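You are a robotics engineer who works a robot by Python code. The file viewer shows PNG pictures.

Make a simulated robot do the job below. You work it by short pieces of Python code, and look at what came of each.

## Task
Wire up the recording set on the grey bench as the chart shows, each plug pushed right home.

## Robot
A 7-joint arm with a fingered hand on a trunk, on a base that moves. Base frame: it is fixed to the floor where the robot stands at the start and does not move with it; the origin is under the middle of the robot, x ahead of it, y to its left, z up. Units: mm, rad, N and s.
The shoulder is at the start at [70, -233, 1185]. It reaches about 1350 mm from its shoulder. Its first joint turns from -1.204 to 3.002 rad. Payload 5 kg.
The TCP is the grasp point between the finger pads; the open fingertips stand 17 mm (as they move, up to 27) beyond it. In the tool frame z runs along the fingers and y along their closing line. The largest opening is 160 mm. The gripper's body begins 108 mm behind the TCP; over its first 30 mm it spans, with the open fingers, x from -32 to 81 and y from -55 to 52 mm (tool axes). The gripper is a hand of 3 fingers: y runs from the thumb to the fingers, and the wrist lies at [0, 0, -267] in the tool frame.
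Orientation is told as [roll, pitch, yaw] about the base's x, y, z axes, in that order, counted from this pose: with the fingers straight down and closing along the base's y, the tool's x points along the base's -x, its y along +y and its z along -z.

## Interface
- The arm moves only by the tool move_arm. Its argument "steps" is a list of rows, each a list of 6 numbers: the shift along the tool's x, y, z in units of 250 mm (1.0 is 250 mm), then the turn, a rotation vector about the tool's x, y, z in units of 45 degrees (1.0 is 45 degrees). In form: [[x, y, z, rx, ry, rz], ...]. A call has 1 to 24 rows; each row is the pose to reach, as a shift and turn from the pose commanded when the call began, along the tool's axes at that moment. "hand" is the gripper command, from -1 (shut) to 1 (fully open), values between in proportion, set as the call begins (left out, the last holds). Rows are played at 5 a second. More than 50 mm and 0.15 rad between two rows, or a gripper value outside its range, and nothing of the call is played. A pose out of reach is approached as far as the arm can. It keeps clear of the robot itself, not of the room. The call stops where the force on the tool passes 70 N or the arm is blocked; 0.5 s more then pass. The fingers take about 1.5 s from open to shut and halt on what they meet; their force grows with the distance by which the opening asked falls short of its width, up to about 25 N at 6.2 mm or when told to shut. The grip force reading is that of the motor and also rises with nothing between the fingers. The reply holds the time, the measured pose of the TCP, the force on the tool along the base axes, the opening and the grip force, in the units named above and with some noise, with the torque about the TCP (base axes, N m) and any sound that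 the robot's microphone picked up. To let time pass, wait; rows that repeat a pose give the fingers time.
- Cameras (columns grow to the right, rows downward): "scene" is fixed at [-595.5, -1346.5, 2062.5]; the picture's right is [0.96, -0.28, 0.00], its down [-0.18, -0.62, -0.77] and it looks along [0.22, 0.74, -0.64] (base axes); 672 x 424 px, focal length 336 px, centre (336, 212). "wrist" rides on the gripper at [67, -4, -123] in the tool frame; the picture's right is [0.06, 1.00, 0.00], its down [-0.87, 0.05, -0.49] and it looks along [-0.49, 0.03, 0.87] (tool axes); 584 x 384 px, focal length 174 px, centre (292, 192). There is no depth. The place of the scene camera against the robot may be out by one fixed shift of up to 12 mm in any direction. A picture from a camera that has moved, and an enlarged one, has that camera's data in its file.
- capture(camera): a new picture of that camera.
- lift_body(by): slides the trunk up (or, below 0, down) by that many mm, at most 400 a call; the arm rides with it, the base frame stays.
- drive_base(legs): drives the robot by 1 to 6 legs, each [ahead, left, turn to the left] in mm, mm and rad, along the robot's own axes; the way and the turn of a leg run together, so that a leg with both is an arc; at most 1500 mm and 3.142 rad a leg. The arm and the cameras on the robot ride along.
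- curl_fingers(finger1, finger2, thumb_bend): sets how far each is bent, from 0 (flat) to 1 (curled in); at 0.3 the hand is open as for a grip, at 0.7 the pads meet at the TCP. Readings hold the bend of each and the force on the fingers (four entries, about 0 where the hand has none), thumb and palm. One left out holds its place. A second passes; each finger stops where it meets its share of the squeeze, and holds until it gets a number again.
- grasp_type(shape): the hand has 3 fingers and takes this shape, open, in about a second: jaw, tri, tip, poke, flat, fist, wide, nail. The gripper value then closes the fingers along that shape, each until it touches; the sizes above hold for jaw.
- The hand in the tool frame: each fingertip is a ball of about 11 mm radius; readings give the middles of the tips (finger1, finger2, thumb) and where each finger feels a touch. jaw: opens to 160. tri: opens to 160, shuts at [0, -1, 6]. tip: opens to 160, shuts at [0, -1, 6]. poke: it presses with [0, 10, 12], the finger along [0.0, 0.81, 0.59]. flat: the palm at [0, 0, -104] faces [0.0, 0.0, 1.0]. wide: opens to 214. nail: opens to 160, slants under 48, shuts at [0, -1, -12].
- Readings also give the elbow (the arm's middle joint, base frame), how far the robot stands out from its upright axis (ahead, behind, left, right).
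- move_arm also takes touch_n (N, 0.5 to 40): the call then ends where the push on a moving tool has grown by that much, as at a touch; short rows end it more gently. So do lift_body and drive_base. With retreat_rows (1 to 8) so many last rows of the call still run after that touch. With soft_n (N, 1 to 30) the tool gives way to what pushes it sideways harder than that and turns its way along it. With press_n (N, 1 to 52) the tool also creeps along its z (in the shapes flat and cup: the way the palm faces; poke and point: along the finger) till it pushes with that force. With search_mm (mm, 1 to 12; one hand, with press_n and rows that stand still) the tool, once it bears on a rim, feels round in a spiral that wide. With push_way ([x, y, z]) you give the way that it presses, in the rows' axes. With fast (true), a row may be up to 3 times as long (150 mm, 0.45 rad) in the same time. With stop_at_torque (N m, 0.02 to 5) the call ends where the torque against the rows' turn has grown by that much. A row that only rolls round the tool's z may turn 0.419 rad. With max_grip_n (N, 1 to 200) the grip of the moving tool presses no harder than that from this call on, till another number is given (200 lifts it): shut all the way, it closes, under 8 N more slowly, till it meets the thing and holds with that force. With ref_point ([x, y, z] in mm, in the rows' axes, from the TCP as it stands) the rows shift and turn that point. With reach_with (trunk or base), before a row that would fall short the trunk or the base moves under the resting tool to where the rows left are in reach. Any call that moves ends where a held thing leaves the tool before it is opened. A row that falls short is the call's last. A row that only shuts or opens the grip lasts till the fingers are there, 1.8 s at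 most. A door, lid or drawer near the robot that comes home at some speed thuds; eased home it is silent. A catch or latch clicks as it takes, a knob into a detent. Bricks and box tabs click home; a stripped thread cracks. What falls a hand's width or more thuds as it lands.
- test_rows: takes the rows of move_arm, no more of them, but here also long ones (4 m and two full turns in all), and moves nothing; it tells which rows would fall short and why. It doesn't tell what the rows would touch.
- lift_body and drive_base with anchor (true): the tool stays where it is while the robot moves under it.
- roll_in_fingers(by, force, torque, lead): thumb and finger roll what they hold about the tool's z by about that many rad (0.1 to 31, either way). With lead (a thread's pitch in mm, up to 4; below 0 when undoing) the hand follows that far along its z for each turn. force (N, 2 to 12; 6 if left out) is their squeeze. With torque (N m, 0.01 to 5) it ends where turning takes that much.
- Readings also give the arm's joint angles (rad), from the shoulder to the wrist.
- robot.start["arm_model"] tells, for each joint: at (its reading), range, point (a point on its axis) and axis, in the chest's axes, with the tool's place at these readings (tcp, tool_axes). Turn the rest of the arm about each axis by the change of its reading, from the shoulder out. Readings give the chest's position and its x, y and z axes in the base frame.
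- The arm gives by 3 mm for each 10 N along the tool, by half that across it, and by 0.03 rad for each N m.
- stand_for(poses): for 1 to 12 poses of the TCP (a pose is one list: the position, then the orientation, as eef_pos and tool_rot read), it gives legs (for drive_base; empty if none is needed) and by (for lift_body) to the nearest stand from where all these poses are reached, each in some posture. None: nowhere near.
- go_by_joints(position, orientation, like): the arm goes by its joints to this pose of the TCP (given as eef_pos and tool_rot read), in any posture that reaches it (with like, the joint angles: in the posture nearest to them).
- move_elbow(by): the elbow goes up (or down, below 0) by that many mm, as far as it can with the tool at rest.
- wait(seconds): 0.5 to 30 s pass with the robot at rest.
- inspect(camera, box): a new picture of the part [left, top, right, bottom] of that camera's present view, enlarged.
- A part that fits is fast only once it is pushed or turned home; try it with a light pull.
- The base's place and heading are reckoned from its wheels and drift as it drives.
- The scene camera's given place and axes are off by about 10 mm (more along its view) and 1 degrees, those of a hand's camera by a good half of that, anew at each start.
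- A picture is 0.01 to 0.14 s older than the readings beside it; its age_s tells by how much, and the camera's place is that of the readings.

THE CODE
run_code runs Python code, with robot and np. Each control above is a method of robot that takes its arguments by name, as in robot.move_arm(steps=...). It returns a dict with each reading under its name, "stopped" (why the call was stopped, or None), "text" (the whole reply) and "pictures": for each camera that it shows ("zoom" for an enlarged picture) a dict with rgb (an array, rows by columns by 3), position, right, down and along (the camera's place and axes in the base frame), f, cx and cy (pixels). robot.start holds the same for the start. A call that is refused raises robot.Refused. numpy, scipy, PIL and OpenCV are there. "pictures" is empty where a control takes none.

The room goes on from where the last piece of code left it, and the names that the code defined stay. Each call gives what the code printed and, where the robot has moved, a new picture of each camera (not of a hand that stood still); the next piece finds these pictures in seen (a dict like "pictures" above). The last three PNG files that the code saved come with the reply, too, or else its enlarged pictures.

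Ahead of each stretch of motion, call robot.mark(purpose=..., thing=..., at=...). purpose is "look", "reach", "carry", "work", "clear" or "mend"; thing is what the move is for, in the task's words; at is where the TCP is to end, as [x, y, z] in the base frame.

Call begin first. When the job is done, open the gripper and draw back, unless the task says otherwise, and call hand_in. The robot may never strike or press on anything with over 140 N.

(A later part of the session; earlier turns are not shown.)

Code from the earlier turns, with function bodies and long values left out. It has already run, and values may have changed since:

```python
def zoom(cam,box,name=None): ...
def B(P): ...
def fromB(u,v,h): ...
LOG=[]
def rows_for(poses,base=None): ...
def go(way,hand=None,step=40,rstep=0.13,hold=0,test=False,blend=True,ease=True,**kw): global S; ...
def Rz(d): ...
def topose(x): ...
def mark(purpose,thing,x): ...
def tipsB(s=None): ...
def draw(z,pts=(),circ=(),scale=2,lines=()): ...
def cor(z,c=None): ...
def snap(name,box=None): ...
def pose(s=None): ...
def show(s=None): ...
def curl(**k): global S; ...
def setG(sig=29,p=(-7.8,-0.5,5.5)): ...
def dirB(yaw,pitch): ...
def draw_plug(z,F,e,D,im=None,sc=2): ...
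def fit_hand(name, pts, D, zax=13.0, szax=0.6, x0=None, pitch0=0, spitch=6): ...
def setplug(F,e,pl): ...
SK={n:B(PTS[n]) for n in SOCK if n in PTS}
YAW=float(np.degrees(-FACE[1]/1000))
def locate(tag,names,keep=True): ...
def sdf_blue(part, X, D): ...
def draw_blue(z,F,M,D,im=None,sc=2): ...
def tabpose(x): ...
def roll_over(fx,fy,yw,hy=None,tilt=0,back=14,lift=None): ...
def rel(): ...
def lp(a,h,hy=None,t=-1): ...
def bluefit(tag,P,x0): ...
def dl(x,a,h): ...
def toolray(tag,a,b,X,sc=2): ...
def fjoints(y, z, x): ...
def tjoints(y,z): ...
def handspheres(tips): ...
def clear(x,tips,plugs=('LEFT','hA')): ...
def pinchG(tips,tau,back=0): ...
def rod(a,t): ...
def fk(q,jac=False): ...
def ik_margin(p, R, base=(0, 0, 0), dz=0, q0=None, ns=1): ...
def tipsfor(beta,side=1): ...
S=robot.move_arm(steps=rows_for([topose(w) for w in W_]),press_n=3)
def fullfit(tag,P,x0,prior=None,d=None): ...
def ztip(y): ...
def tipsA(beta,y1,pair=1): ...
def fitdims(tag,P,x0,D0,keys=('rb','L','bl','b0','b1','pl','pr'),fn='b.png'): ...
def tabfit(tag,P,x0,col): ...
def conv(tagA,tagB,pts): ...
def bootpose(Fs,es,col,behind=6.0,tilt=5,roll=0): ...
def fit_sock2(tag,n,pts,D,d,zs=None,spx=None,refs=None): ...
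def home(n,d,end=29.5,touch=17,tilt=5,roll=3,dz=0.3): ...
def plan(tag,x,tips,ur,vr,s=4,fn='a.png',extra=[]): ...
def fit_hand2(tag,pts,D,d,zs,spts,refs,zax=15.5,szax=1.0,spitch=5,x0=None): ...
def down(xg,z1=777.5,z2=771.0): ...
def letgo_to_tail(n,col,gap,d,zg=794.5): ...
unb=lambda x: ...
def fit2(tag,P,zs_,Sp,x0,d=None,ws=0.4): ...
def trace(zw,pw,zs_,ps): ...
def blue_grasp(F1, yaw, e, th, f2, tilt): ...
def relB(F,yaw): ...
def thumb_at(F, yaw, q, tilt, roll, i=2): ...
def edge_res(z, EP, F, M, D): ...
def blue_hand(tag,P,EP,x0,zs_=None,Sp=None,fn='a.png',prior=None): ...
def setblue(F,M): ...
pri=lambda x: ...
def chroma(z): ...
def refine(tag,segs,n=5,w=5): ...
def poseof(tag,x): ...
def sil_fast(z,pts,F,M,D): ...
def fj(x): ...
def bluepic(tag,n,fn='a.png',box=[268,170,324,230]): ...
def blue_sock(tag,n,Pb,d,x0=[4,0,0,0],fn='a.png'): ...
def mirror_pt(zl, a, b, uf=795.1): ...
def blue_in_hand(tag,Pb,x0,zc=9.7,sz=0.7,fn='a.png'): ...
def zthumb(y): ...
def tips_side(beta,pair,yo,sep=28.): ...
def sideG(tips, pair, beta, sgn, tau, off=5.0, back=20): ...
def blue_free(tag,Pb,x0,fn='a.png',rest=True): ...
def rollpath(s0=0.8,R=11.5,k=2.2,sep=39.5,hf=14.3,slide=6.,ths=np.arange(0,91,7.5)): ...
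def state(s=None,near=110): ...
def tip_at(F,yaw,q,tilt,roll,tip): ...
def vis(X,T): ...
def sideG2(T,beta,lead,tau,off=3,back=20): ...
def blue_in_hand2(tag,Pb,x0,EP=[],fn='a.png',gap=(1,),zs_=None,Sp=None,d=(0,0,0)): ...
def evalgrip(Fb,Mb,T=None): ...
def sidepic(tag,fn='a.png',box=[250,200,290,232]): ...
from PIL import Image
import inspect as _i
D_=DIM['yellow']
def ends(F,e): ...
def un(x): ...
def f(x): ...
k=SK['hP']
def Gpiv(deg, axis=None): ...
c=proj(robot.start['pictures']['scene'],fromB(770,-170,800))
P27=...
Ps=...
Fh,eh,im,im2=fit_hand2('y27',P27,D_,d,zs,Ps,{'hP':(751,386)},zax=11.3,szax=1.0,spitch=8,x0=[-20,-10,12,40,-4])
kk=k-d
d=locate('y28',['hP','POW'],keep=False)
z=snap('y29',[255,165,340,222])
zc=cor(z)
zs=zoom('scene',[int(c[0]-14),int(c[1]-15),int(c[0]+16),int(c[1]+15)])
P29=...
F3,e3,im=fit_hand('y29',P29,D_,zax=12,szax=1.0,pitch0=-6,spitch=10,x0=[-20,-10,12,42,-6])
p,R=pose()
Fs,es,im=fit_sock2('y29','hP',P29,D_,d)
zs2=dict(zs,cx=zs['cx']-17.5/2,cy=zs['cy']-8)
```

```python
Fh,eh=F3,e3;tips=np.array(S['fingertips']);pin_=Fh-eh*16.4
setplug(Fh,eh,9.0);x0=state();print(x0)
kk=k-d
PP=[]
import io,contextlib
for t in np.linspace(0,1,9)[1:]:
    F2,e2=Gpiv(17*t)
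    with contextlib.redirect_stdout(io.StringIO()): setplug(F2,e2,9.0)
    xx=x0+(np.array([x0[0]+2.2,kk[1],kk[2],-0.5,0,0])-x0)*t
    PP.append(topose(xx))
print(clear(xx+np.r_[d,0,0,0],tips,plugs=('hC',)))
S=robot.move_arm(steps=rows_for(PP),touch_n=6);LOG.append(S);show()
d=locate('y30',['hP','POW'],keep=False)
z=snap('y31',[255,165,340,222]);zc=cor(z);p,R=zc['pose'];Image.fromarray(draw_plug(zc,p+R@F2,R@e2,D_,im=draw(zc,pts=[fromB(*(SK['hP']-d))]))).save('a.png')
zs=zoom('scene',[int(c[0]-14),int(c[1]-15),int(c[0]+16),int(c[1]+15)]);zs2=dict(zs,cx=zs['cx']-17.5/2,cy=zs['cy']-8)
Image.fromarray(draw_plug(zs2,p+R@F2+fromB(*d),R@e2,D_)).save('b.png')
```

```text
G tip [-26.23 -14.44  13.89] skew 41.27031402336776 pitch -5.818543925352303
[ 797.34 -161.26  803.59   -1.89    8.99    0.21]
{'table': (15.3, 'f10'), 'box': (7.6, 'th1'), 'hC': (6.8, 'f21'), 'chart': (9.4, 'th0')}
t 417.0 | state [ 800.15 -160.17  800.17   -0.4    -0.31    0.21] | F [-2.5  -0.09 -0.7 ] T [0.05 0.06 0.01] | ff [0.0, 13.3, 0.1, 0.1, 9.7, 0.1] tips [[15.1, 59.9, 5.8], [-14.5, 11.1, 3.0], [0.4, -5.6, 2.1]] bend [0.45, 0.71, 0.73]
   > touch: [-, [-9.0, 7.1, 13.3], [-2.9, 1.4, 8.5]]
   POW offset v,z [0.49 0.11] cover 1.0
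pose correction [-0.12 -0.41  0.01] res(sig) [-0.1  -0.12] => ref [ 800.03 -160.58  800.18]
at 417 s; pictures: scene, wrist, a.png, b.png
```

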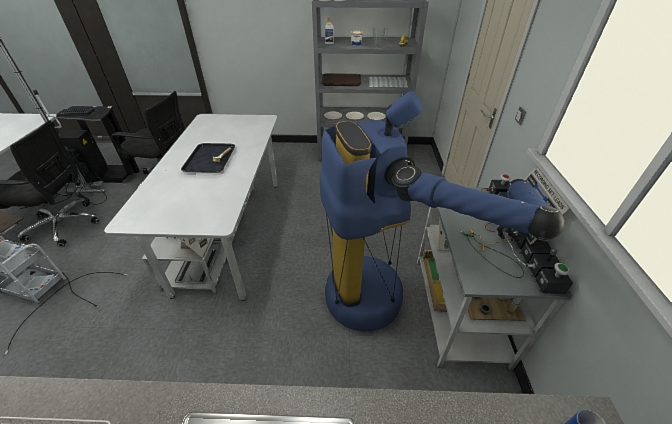

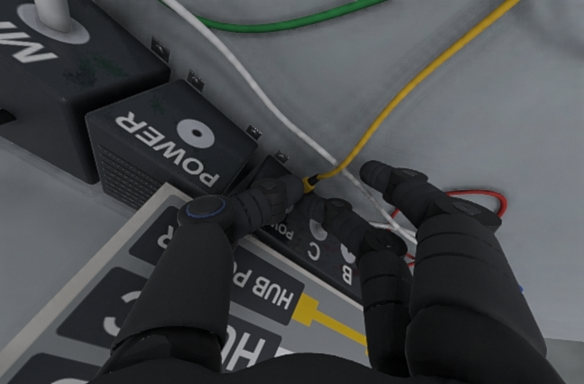

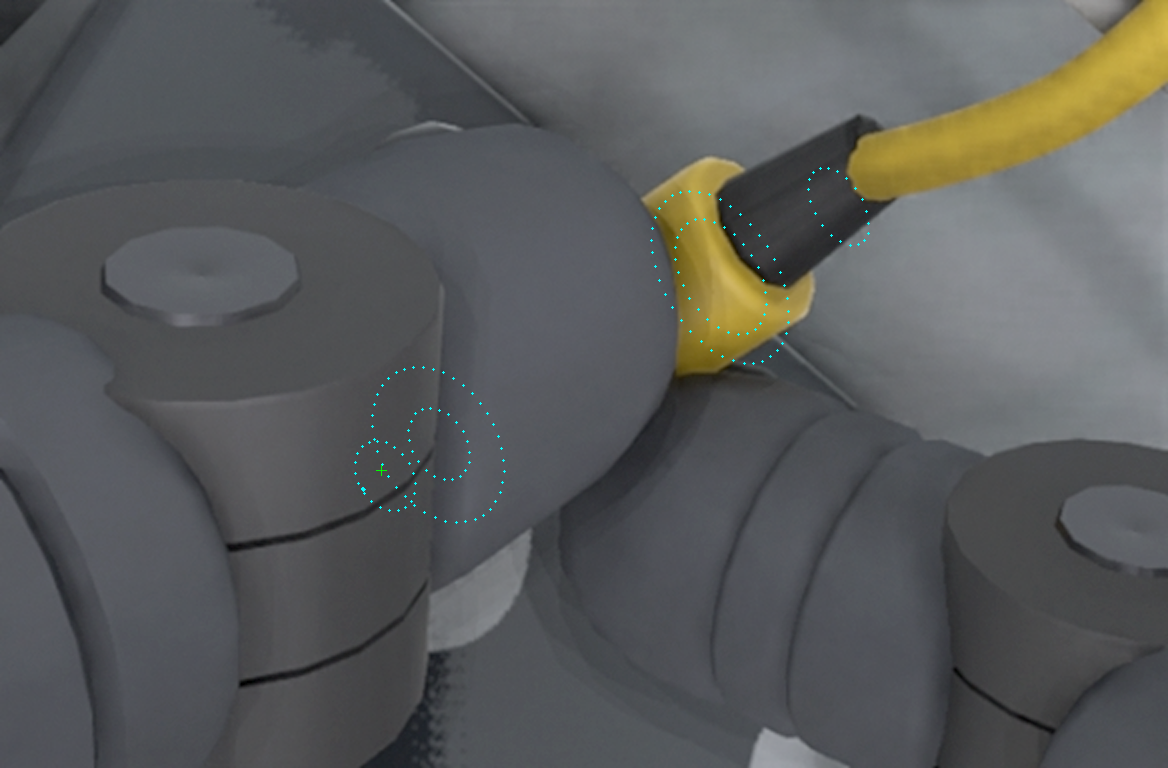

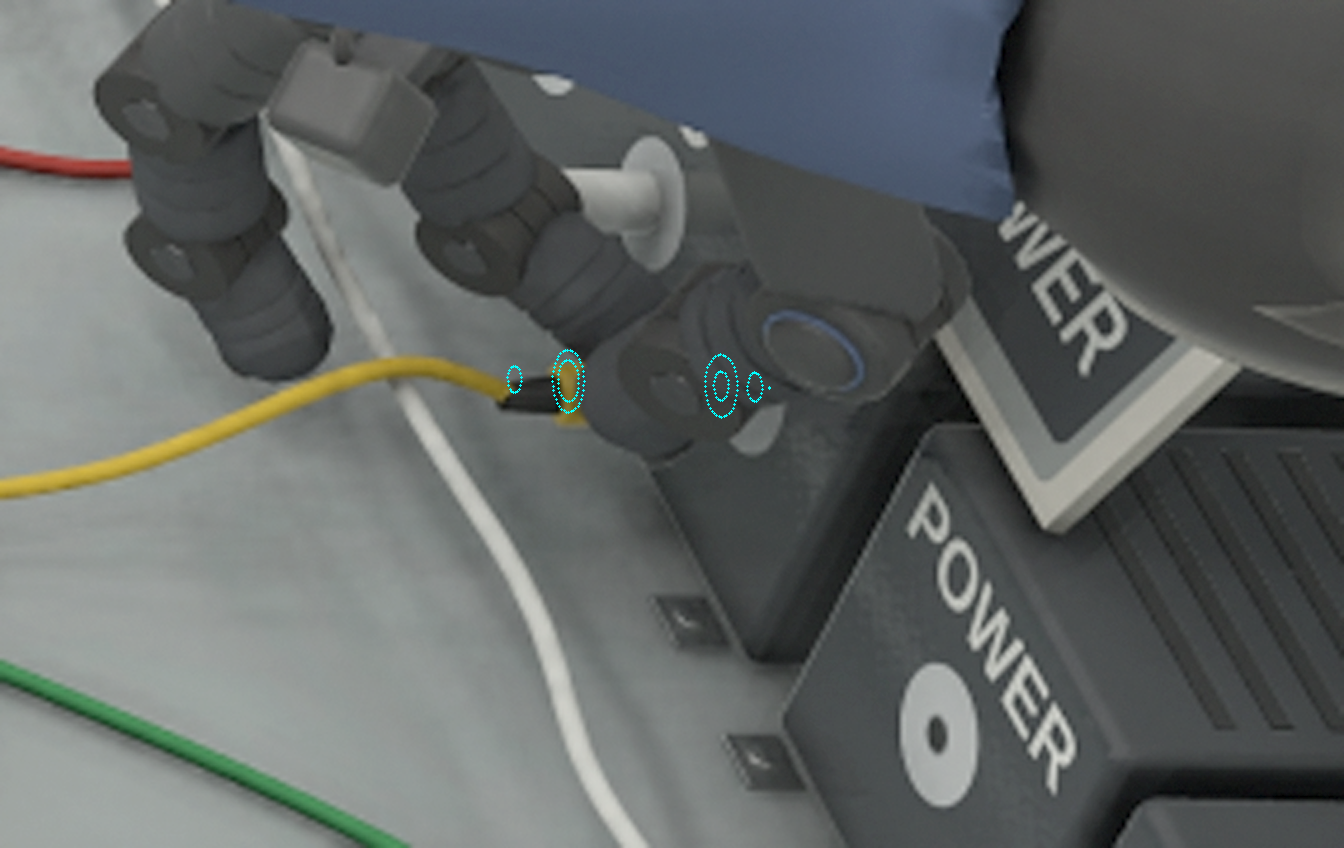

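```python
P31={'body':[(646,196),(680,172),(712,157),(738,163),(813,280),(810,312),(775,336),(735,362)],'boot':[(858,115),(795,148),(735,180),(893,202),(845,238),(798,274)]}
Fs,es,im=fit_sock2('y31','hP',P31,D_,d,zs=zs,spx=(503,396),refs={'hP':(751,386)});Image.fromarray(im).save('a.png')
Image.fromarray(draw_plug(zs2,Fs,es,D_)).save('b.png')
p,R=pose();Fh=R.T@(Fs-fromB(*d)-p);eh=R.T@es;tips=np.array(S['fingertips']);print(Fh,eh,(Fh-16*eh),[((Fh-t)@eh,np.linalg.norm(np.cross(t-Fh,eh))) for t in tips[1:]])
```

```text
gap,yaw,pitch [ 6.34 -4.16  8.6 ] res [ 0.1  0.6  0.5  1.   1.   2.5  1.7  2.5  1.8  0.3 -1.4  0.5 -0.8 -1.8
  0.9 -4.9 -0.9]
[-17.31  -7.36  17.02] [-0.7  -0.68  0.24] [-6.18  3.48 13.19] [(np.float64(17.809726604880783), np.float64(15.094734673715708)), (np.float64(17.086008407062955), np.float64(15.731342191741536))]
at 417 s; pictures: a.png, b.png
```

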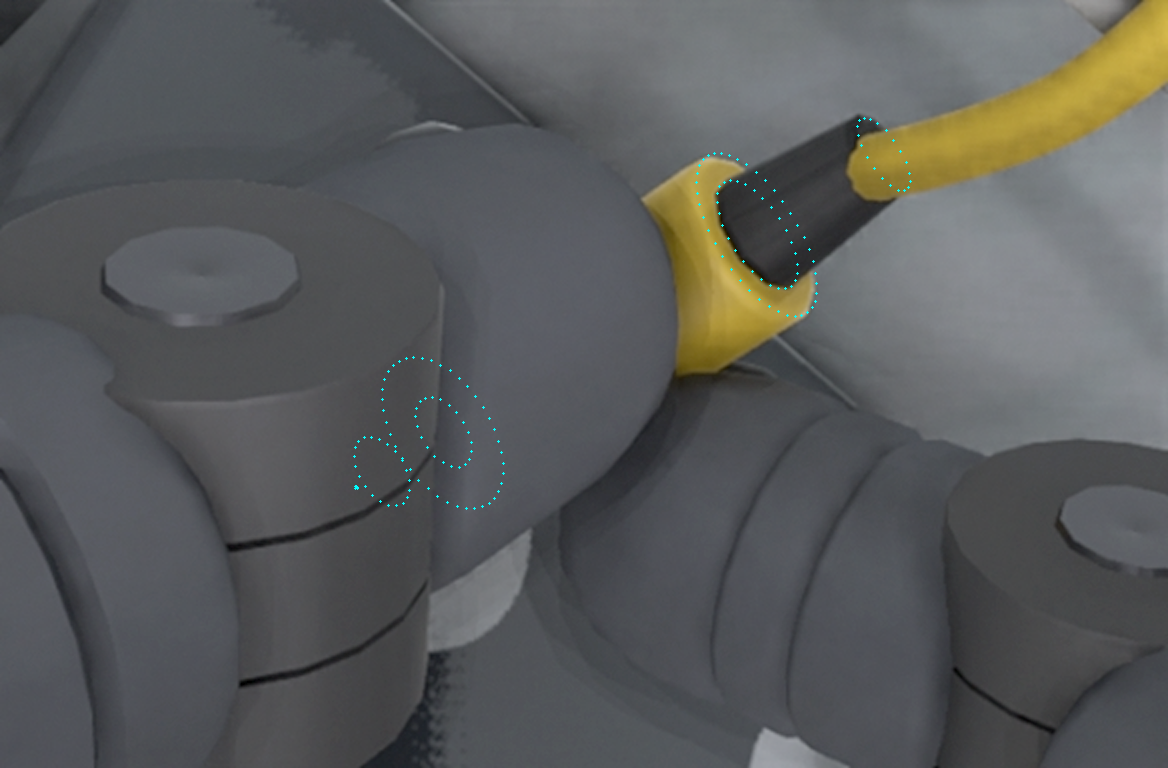

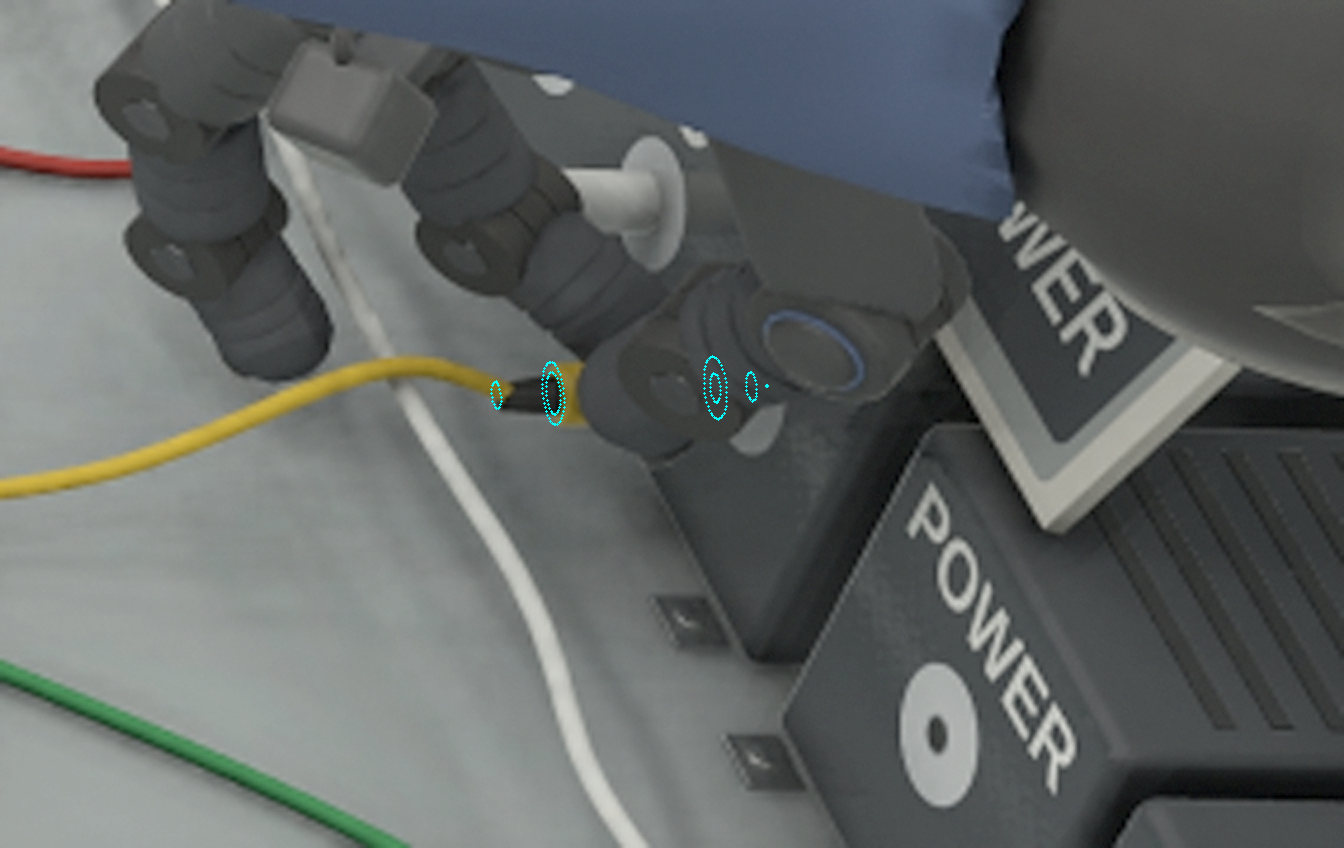

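```python
def shift_about(q_tool,dB,dyaw=0,n=3,base=None):
    p,R=base or pose();q=p+R@q_tool;out=[]
    for t in np.linspace(0,1,n+1)[1:]:
        R2=Rz(dyaw*t)@R;out.append((q+fromB(*dB)*t-R2@q_tool,R2))
    return out
print(fromB(0,0,0),Rz(4).round(3))
qp=Fh-16*eh
S=robot.move_arm(steps=rows_for(shift_about(qp,(0.8,-1.6,3.8),4,4)),touch_n=6);LOG.append(S);show()
d=locate('y32',['hP','POW'],keep=False)
z=snap('y33',[255,165,340,222]);zc=cor(z);zc['position']=zc['position']+fromB(*d);Image.fromarray(draw_plug(zc,fromB(*SK['hP'])-dirB(YAW,0)*6,dirB(YAW,0),D_)).save('a.png')
zs=zoom('scene',[int(c[0]-14),int(c[1]-15),int(c[0]+16),int(c[1]+15)]);zs2=dict(zs,cx=zs['cx']-17.5/2,cy=zs['cy']-8)
Image.fromarray(draw_plug(zs2,fromB(*SK['hP'])-dirB(YAW,0)*6,dirB(YAW,0),D_)).save('b.png')
```

```text
[0. 0. 0.] [[ 1.   -0.07  0.  ]
 [ 0.07  1.    0.  ]
 [ 0.    0.    1.  ]]
t 418.3 | state [ 799.74 -160.99  804.61    3.5     0.07    0.11] | F [-1.55  0.23 -1.  ] T [-0.02  0.03  0.04] | ff [0.0, 10.8, 0.1, 0.1, 8.4, 0.1] tips [[15.1, 59.9, 5.8], [-14.5, 11.1, 3.0], [0.4, -5.6, 2.1]] bend [0.45, 0.71, 0.73]
   > touch: [-, [-8.4, 7.7, 13.8], [-3.2, 1.6, 7.7]]
   POW offset v,z [-0.34 -0.8 ] cover 0.72
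pose correction [0.39 0.21 0.36] res(sig) [-0.09  0.22] => ref [ 800.12 -160.78  804.98]
at 418 s; pictures: scene, wrist, a.png, b.png
```

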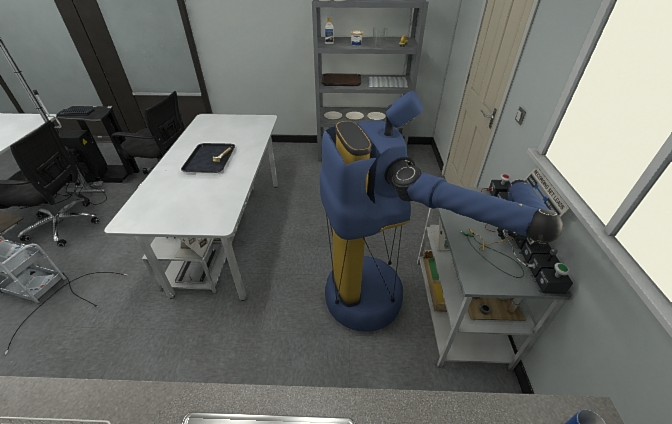

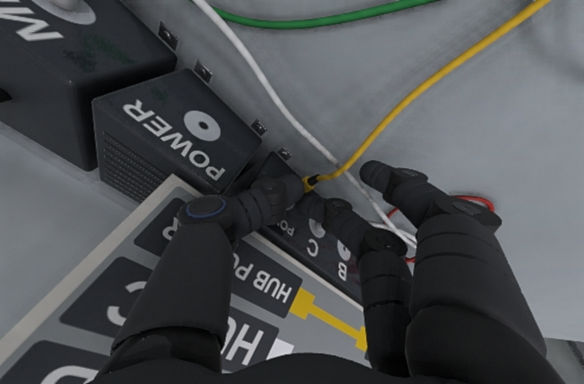

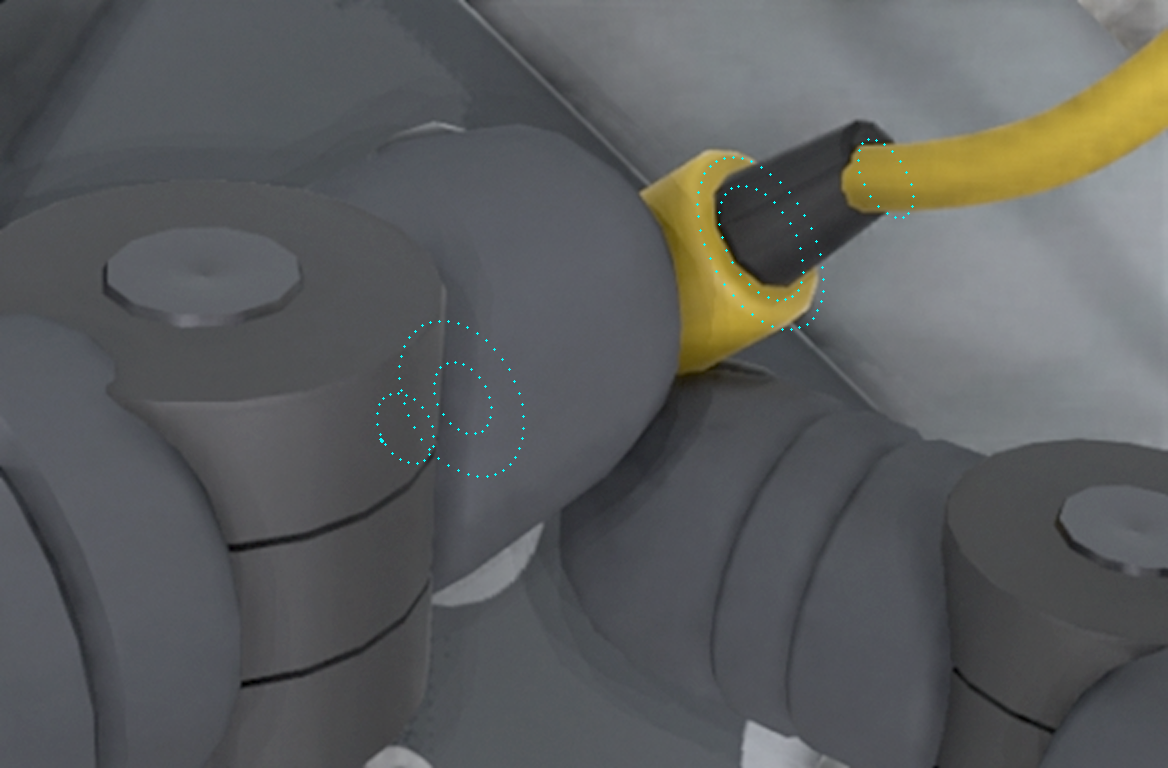

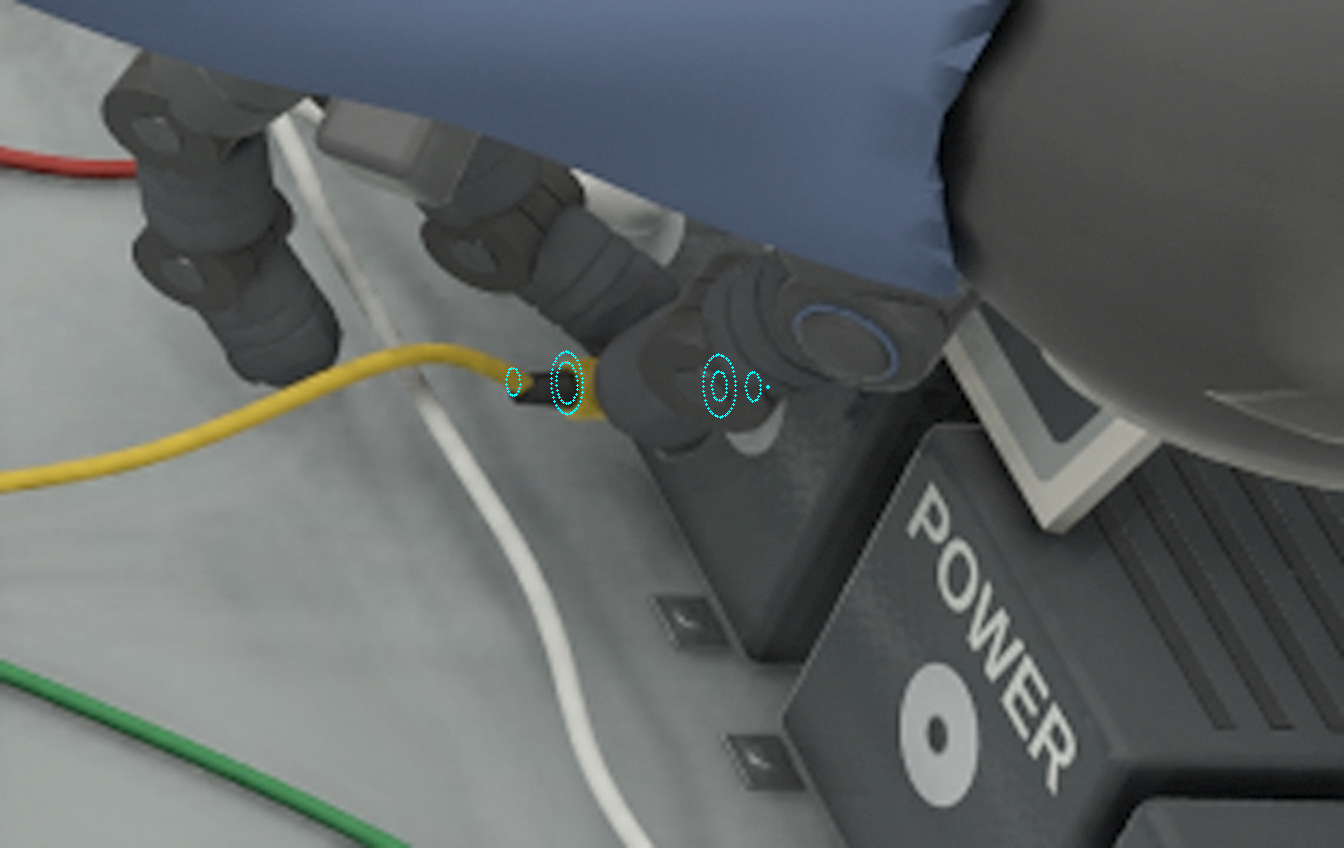

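```python
mark('work','yellow plug',[k[0]+9,k[1],k[2],YAW,0,0])
S=robot.move_arm(steps=rows_for(shift_about(qp,(8,0,0.5),0,7)),touch_n=14);LOG.append(S);show()
d=locate('y34',['hP','POW'],keep=False)
z=snap('y35',[255,165,340,222]);zc=cor(z);zc['position']=zc['position']+fromB(*d);Image.fromarray(draw_plug(zc,fromB(*SK['hP']),dirB(YAW,0),D_)).save('a.png')
zs=zoom('scene',[int(c[0]-14),int(c[1]-15),int(c[0]+16),int(c[1]+15)]);zs2=dict(zs,cx=zs['cx']-17.5/2,cy=zs['cy']-8)
Image.fromarray(draw_plug(zs2,fromB(*SK['hP']),dirB(YAW,0),D_)).save('b.png')
```

```text
t 420.1 | state [ 807.72 -160.8   805.37    3.44   -0.01    0.04] | F [-0.28  0.22  0.7 ] T [-0.01 -0.01 -0.02] | ff [0.1, 0.0, 0.0, 0.1, 0.0, 0.1] tips [[15.1, 59.9, 5.8], [-16.1, 4.9, 0.1], [0.1, -3.7, 1.1]] bend [0.45, 0.73, 0.74]
   > stopped in row 7: the held thing left the tool; the commanded pose is now the measured one
   POW offset v,z [-0.58  0.11] cover 1.0
pose correction [ 0.02  0.54 -0.12] res(sig) [0.16 0.11] => ref [ 807.74 -160.26  805.24]
at 420 s; pictures: scene, wrist, a.png, b.png
```

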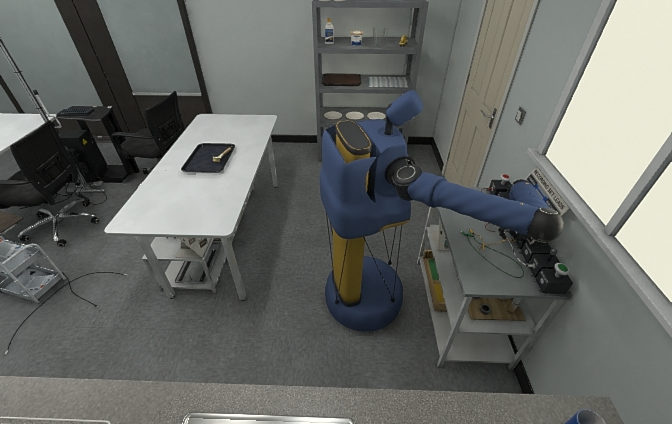

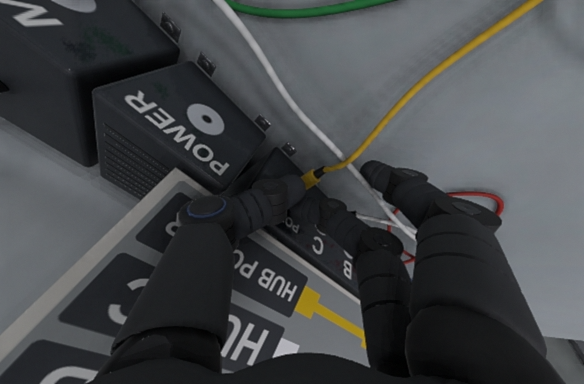

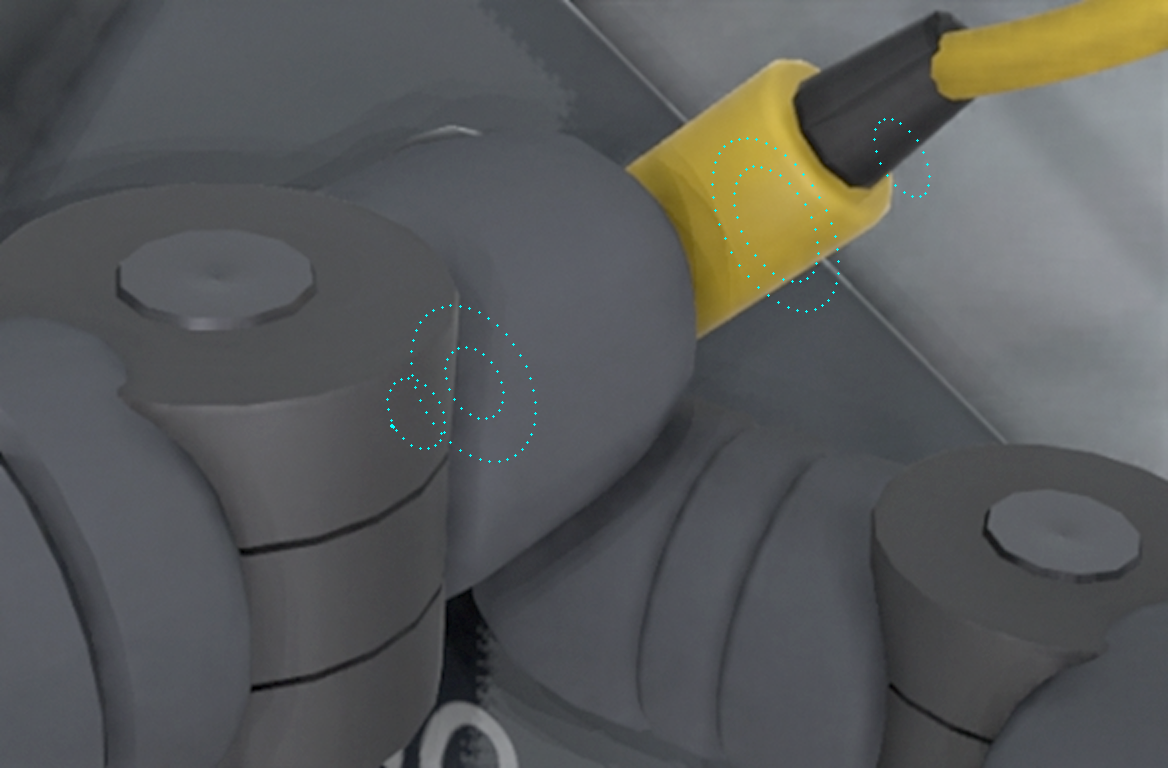

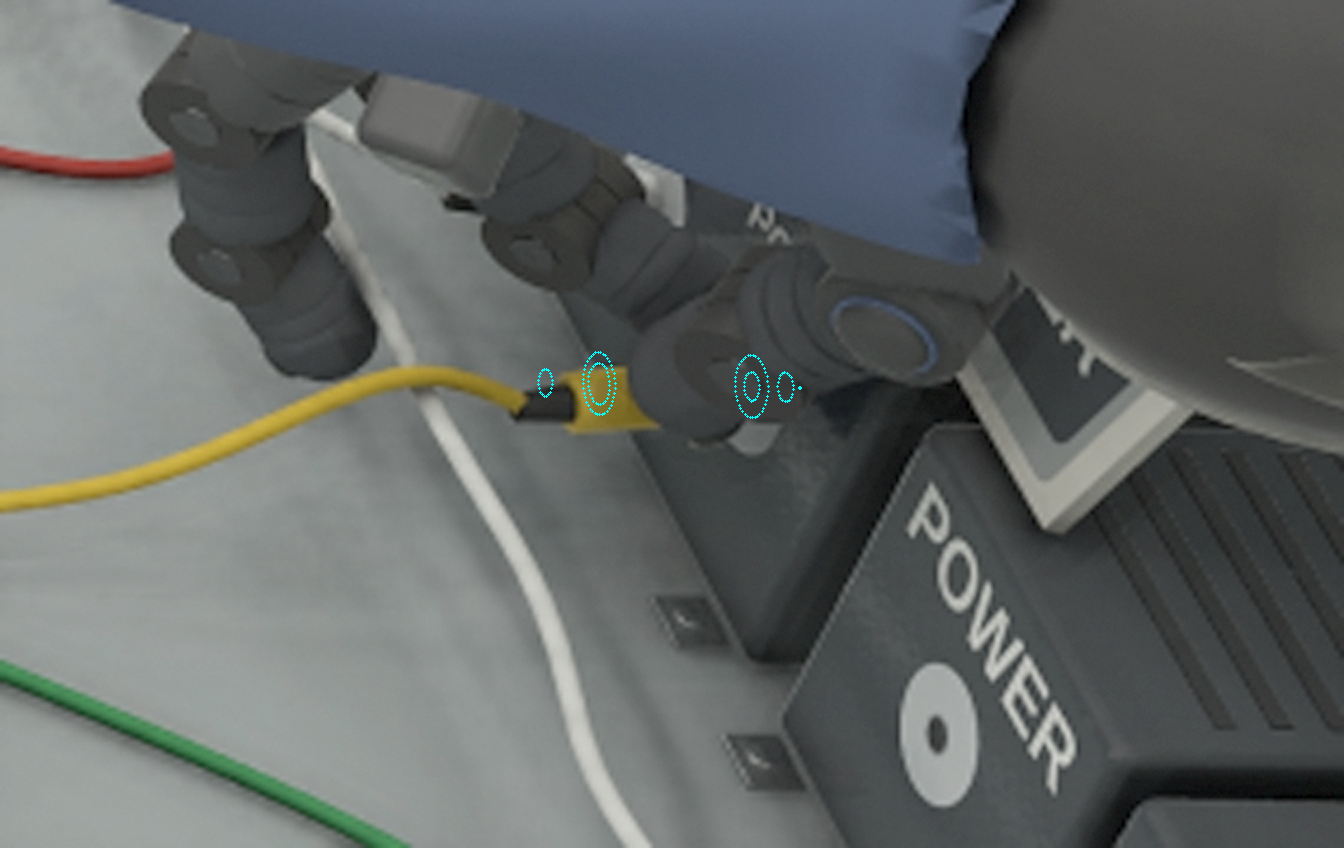

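```python
P35={'body':[(630,164),(700,113),(770,65),(800,60),(891,180),(888,210),(850,241),(780,286),(705,332)],'boot':[(940,12),(880,42),(820,72),(968,104),(930,138),(885,176)]}
Fs,es,im=fit_sock2('y35','hP',P35,D_,d,zs=zs,spx=(519,407),refs={'hP':(751,386)});Image.fromarray(im).save('a.png')
Image.fromarray(draw_plug(zs2,Fs,es,D_)).save('b.png')
setG(33,(-7.5,-1.0,5.0));print(state(),tipsB())
print(bootpose(Fs,es,'yellow',behind=5.5,tilt=6))
for L_ in LOG:
    if 192<L_['t']<206 or 222<L_['t']<250: print(L_['t'],state(L_).round(1),L_['bend'],L_['fingertips'][1:],B(np.array(L_['wrist_force'])).round(1),'snap' if 'snap' in L_['text'] else '')
```

```text
gap,yaw,pitch [5.68 3.24 4.87] res [ 0.8  0.9  0.   0.9  0.1  0.7  0.6  0.5 -0.3  0.7  0.1  0.3  1.1  1.1
  0.4  0.5 -3.5 -1.4]
[ 782.18 -164.61  812.08   10.56   22.62   -2.94] [[ 728.29 -136.36  789.34]
 [ 782.14 -154.52  817.64]
 [ 777.41 -171.92  814.12]]
[np.float64(756.5280830686962), np.float64(-164.04842008272632), np.float64(797.9446271479878), 0.28738350529902296, 6, 0]
193.8 [ 751.6 -115.5  799.5    0.6    4.4    1. ] [0.45, 0.63, 0.68] [[-14.7, 24.0, 6.7], [0.0, -15.1, 5.5]] [ 0.9 -0.   0.7] 
199.7 [ 755.  -110.9  796.     0.6    4.8    0.9] [0.45, 0.63, 0.68] [[-14.7, 24.0, 6.7], [0.0, -15.1, 5.5]] [ 0.6 -0.3 -0.3] 
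201.1 [ 754.6 -110.5  797.2    0.6    4.8    0.9] [0.45, 0.71, 0.71] [[-14.9, 7.5, 3.5], [0.0, -8.6, 2.7]] [-2.5  0.5  0.8] 
202.6 [ 761.8 -111.7  795.8    0.2    5.4    1.4] [0.45, 0.71, 0.7] [[-14.8, 10.0, 4.3], [-0.2, -6.9, 4.6]] [-10.9   1.4   0. ] snap
203.8 [ 757.9 -111.1  797.7    0.2    5.2    1.4] [0.45, 0.73, 0.71] [[-15.1, 5.8, 2.0], [0.4, -9.8, 4.6]] [ 3.5  3.9 -4.8] 
204.9 [ 756.6 -112.3  799.5    0.     5.4    1.5] [0.45, 0.65, 0.65] [[-15.1, 21.6, 6.1], [-0.9, -22.2, 4.9]] [ 0.2 -0.8 -0.3] 
222.8 [ 767.4 -344.3  811.5    7.7    1.8   -0.3] [0.45, 0.72, 0.72] [[-14.8, 6.7, 3.6], [-0.2, -7.8, 3.7]] [-2.6  0.6 -0.1] 
224.0 [ 767.1 -346.1  811.3    7.6    2.    -0.4] [0.45, 0.62, 0.7] [[-15.3, 27.6, 5.6], [0.2, -10.6, 2.9]] [ 0.4 -0.2 -0.2] 
225.9 [ 752.5 -348.5  794.8    0.3    5.     0.9] [0.45, 0.61, 0.7] [[-15.3, 27.6, 5.6], [0.2, -10.6, 2.9]] [-0.4 -0.   0.9] 
232.0 [ 755.5 -343.6  793.7    0.2    5.     0.9] [0.45, 0.61, 0.7] [[-15.3, 27.6, 5.6], [-0.1, -13.1, 4.7]] [ 0.2 -0.6 -0.4] 
233.3 [ 754.6 -343.1  793.7    0.3    5.     1. ] [0.45, 0.72, 0.7] [[-15.4, 5.4, 2.6], [0.6, -12.0, 6.4]] [-3.   1.3 -0.6] 
235.9 [ 755.1 -344.2  794.4    0.3    5.1    0.9] [0.45, 0.7, 0.71] [[-14.9, 11.0, 5.9], [-0.2, -7.6, 4.2]] [ 0.7 -0.8  0.3] 
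236.9 [ 754.  -341.6  796.9    0.2    5.     0.3] [0.45, 0.7, 0.7] [[-14.5, 10.2, 5.6], [0.7, -11.9, 4.0]] [ 0.1 -0.3 -0.2] 
238.0 [ 751.9 -341.4  795.6    0.2    4.9    0.2] [0.45, 0.73, 0.7] [[-14.5, 5.0, 1.6], [0.4, -8.1, 3.5]] [-4.3  0.8 -0.3] 
239.9 [ 766.6 -345.1  795.2    0.4    5.1    0.7] [0.45, 0.71, 0.7] [[-14.9, 8.5, 4.1], [-0.2, -9.2, 5.4]] [-3.3 -0.5 -2.7] 
241.2 [ 766.8 -344.   798.9    0.3    5.3    0.9] [0.45, 0.65, 0.68] [[-14.5, 21.1, 6.3], [0.6, -17.3, 4.6]] [-0.2  0.3  1.1] 
242.2 [ 755.8 -342.5  799.4    0.3    5.7    0.2] [0.45, 0.65, 0.67] [[-14.5, 21.1, 6.3], [0.2, -17.9, 4.9]] [0.6 0.1 0.8] 
243.5 [ 755.5 -342.5  799.3    0.4    5.7    0.4] [0.45, 0.71, 0.72] [[-15.4, 9.5, 4.0], [0.2, -8.4, 2.4]] [-0.7 -0.   1. ] 
245.8 [ 763.7 -345.7  799.3    0.3    5.7   -0.1] [0.45, 0.71, 0.7] [[-15.2, 10.0, 4.5], [0.5, -9.9, 3.5]] [-14.3   0.3   0.4] snap
247.2 [ 762.4 -346.1  796.9    0.2    6.    -0.1] [0.45, 0.71, 0.72] [[-15.0, 8.4, 2.5], [-0.3, -6.1, 0.7]] [ 6.  -1.1 -0.1] 
248.2 [ 759.9 -345.7  799.4    0.1    6.    -0.1] [0.45, 0.65, 0.65] [[-14.6, 21.3, 6.3], [-0.1, -22.4, 5.2]] [-0.6 -0.6  0.5]
at 420 s; pictures: a.png, b.png
```

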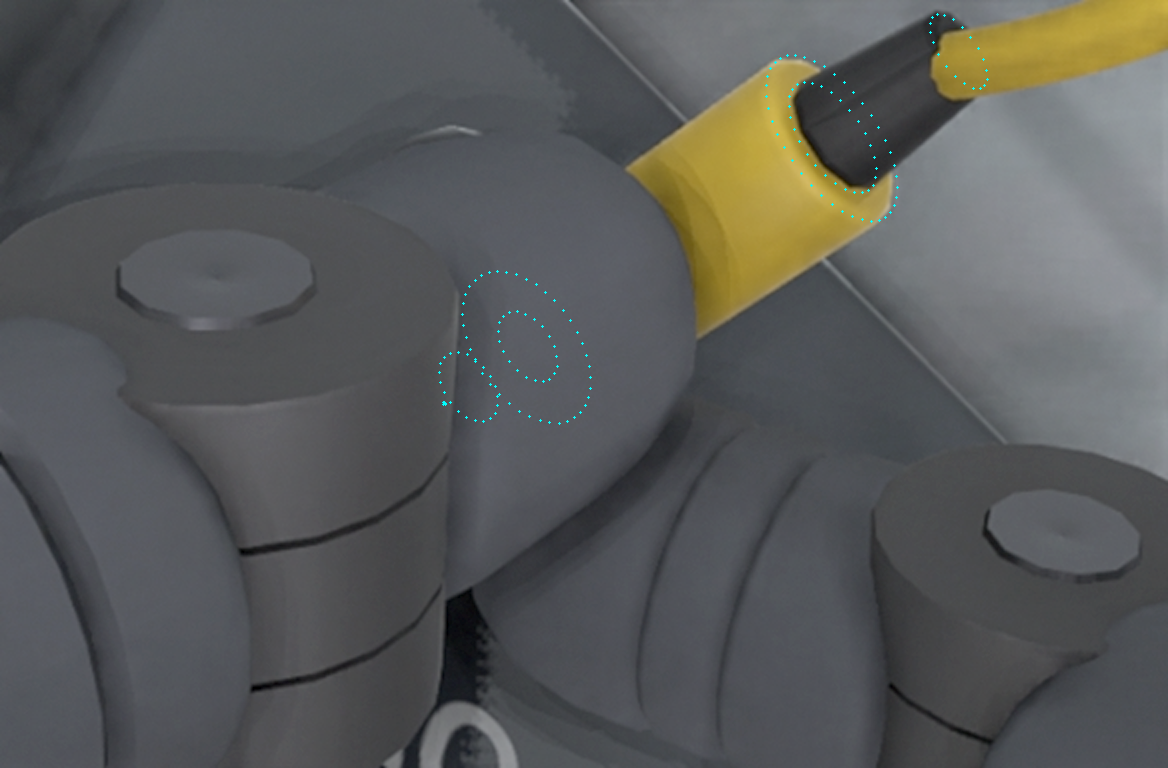

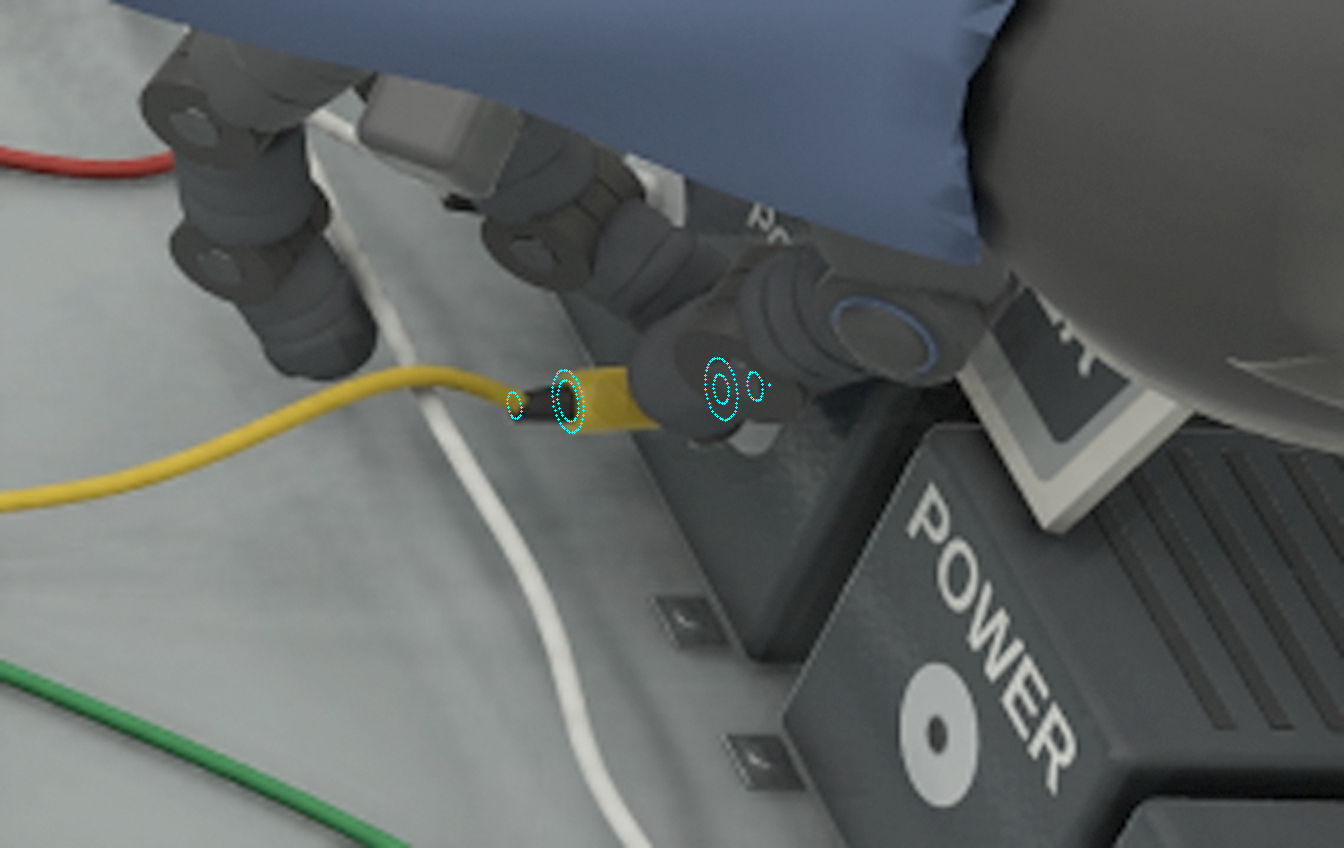

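```python
d=np.array([0.2,0.2,0.0])
xb=np.array(bootpose(Fs,es,'yellow',behind=5.8,tilt=6));xb[:3]-=d;xb[2]-=0.5
mark('mend','yellow plug',xb)
go([[771,-164.3,819,6,15,-1]],step=6,rstep=0.06)
curl(finger2=0.65,thumb_bend=0.665)
go([[xb[0]+1,xb[1]-1,814,1,7,0],[xb[0],xb[1]-1,xb[2]+3,YAW,6,0],[xb[0],xb[1]-1,xb[2],YAW,6,0]],step=5,rstep=0.06,hold=1)
d=locate('y36',['hP','POW','hB'],keep=False)
z=snap('y37',[255,165,340,222]);zc=cor(z);zc['position']=zc['position']+fromB(*d);Image.fromarray(draw_plug(zc,Fs,es,D_)).save('a.png')
zs=zoom('scene',[int(c[0]-14),int(c[1]-15),int(c[0]+16),int(c[1]+15)]);zs2=dict(zs,cx=zs['cx']-17.5/2,cy=zs['cy']-8)
Image.fromarray(draw_plug(zs2,Fs,es,D_)).save('b.png');print(tipsB()+d)
```

```text
t 421.1 | state [ 769.57 -164.47  817.65    6.09   15.06   -0.98] | F [-0.06  0.51  0.  ] T [ 0.01 -0.01 -0.02] | ff [0.0, 0.0, 0.0, 0.0, 0.1, 0.0] tips [[15.1, 59.9, 5.8], [-16.1, 4.9, 0.1], [0.1, -3.7, 1.1]] bend [0.45, 0.73, 0.74]
t 421.9 | state [ 769.71 -164.16  818.17    6.08   15.08   -1.  ] | F [-0.25 -0.51 -0.6 ] T [-0.03  0.    0.  ] | ff [0.1, 0.1, 0.0, 0.0, 0.1, 0.0] tips [[15.1, 59.9, 5.8], [-15.4, 20.4, 6.2], [0.1, -20.2, 5.1]] bend [0.45, 0.65, 0.66]
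   > mean force: [-0.02, -0.22, 0.4]
t 423.9 | state [ 756.32 -165.09  798.44    0.38    6.03   -0.06] | F [ 0.63 -0.32  0.3 ] T [-0.02  0.03  0.01] | ff [0.0, 0.1, 0.1, 0.0, 0.0, 0.1] tips [[15.1, 59.9, 5.8], [-15.4, 20.4, 6.2], [0.1, -20.2, 5.1]] bend [0.45, 0.65, 0.66]
   hP offset v,z [0.53 1.18] cover 0.72
   POW offset v,z [0.29 1.17] cover 1.0
   hB offset v,z [0.67 0.91] cover 1.0
pose correction [ 0.05 -0.38 -1.13] res(sig) [-0.31 -0.48  0.45 -0.02 -0.33  0.19] => ref [ 756.37 -165.47  797.31]
[[ 704.37 -127.06  791.01]
 [ 751.35 -143.26  795.57]
 [ 760.58 -185.69  797.66]]
at 424 s; pictures: scene, wrist, a.png, b.png
```

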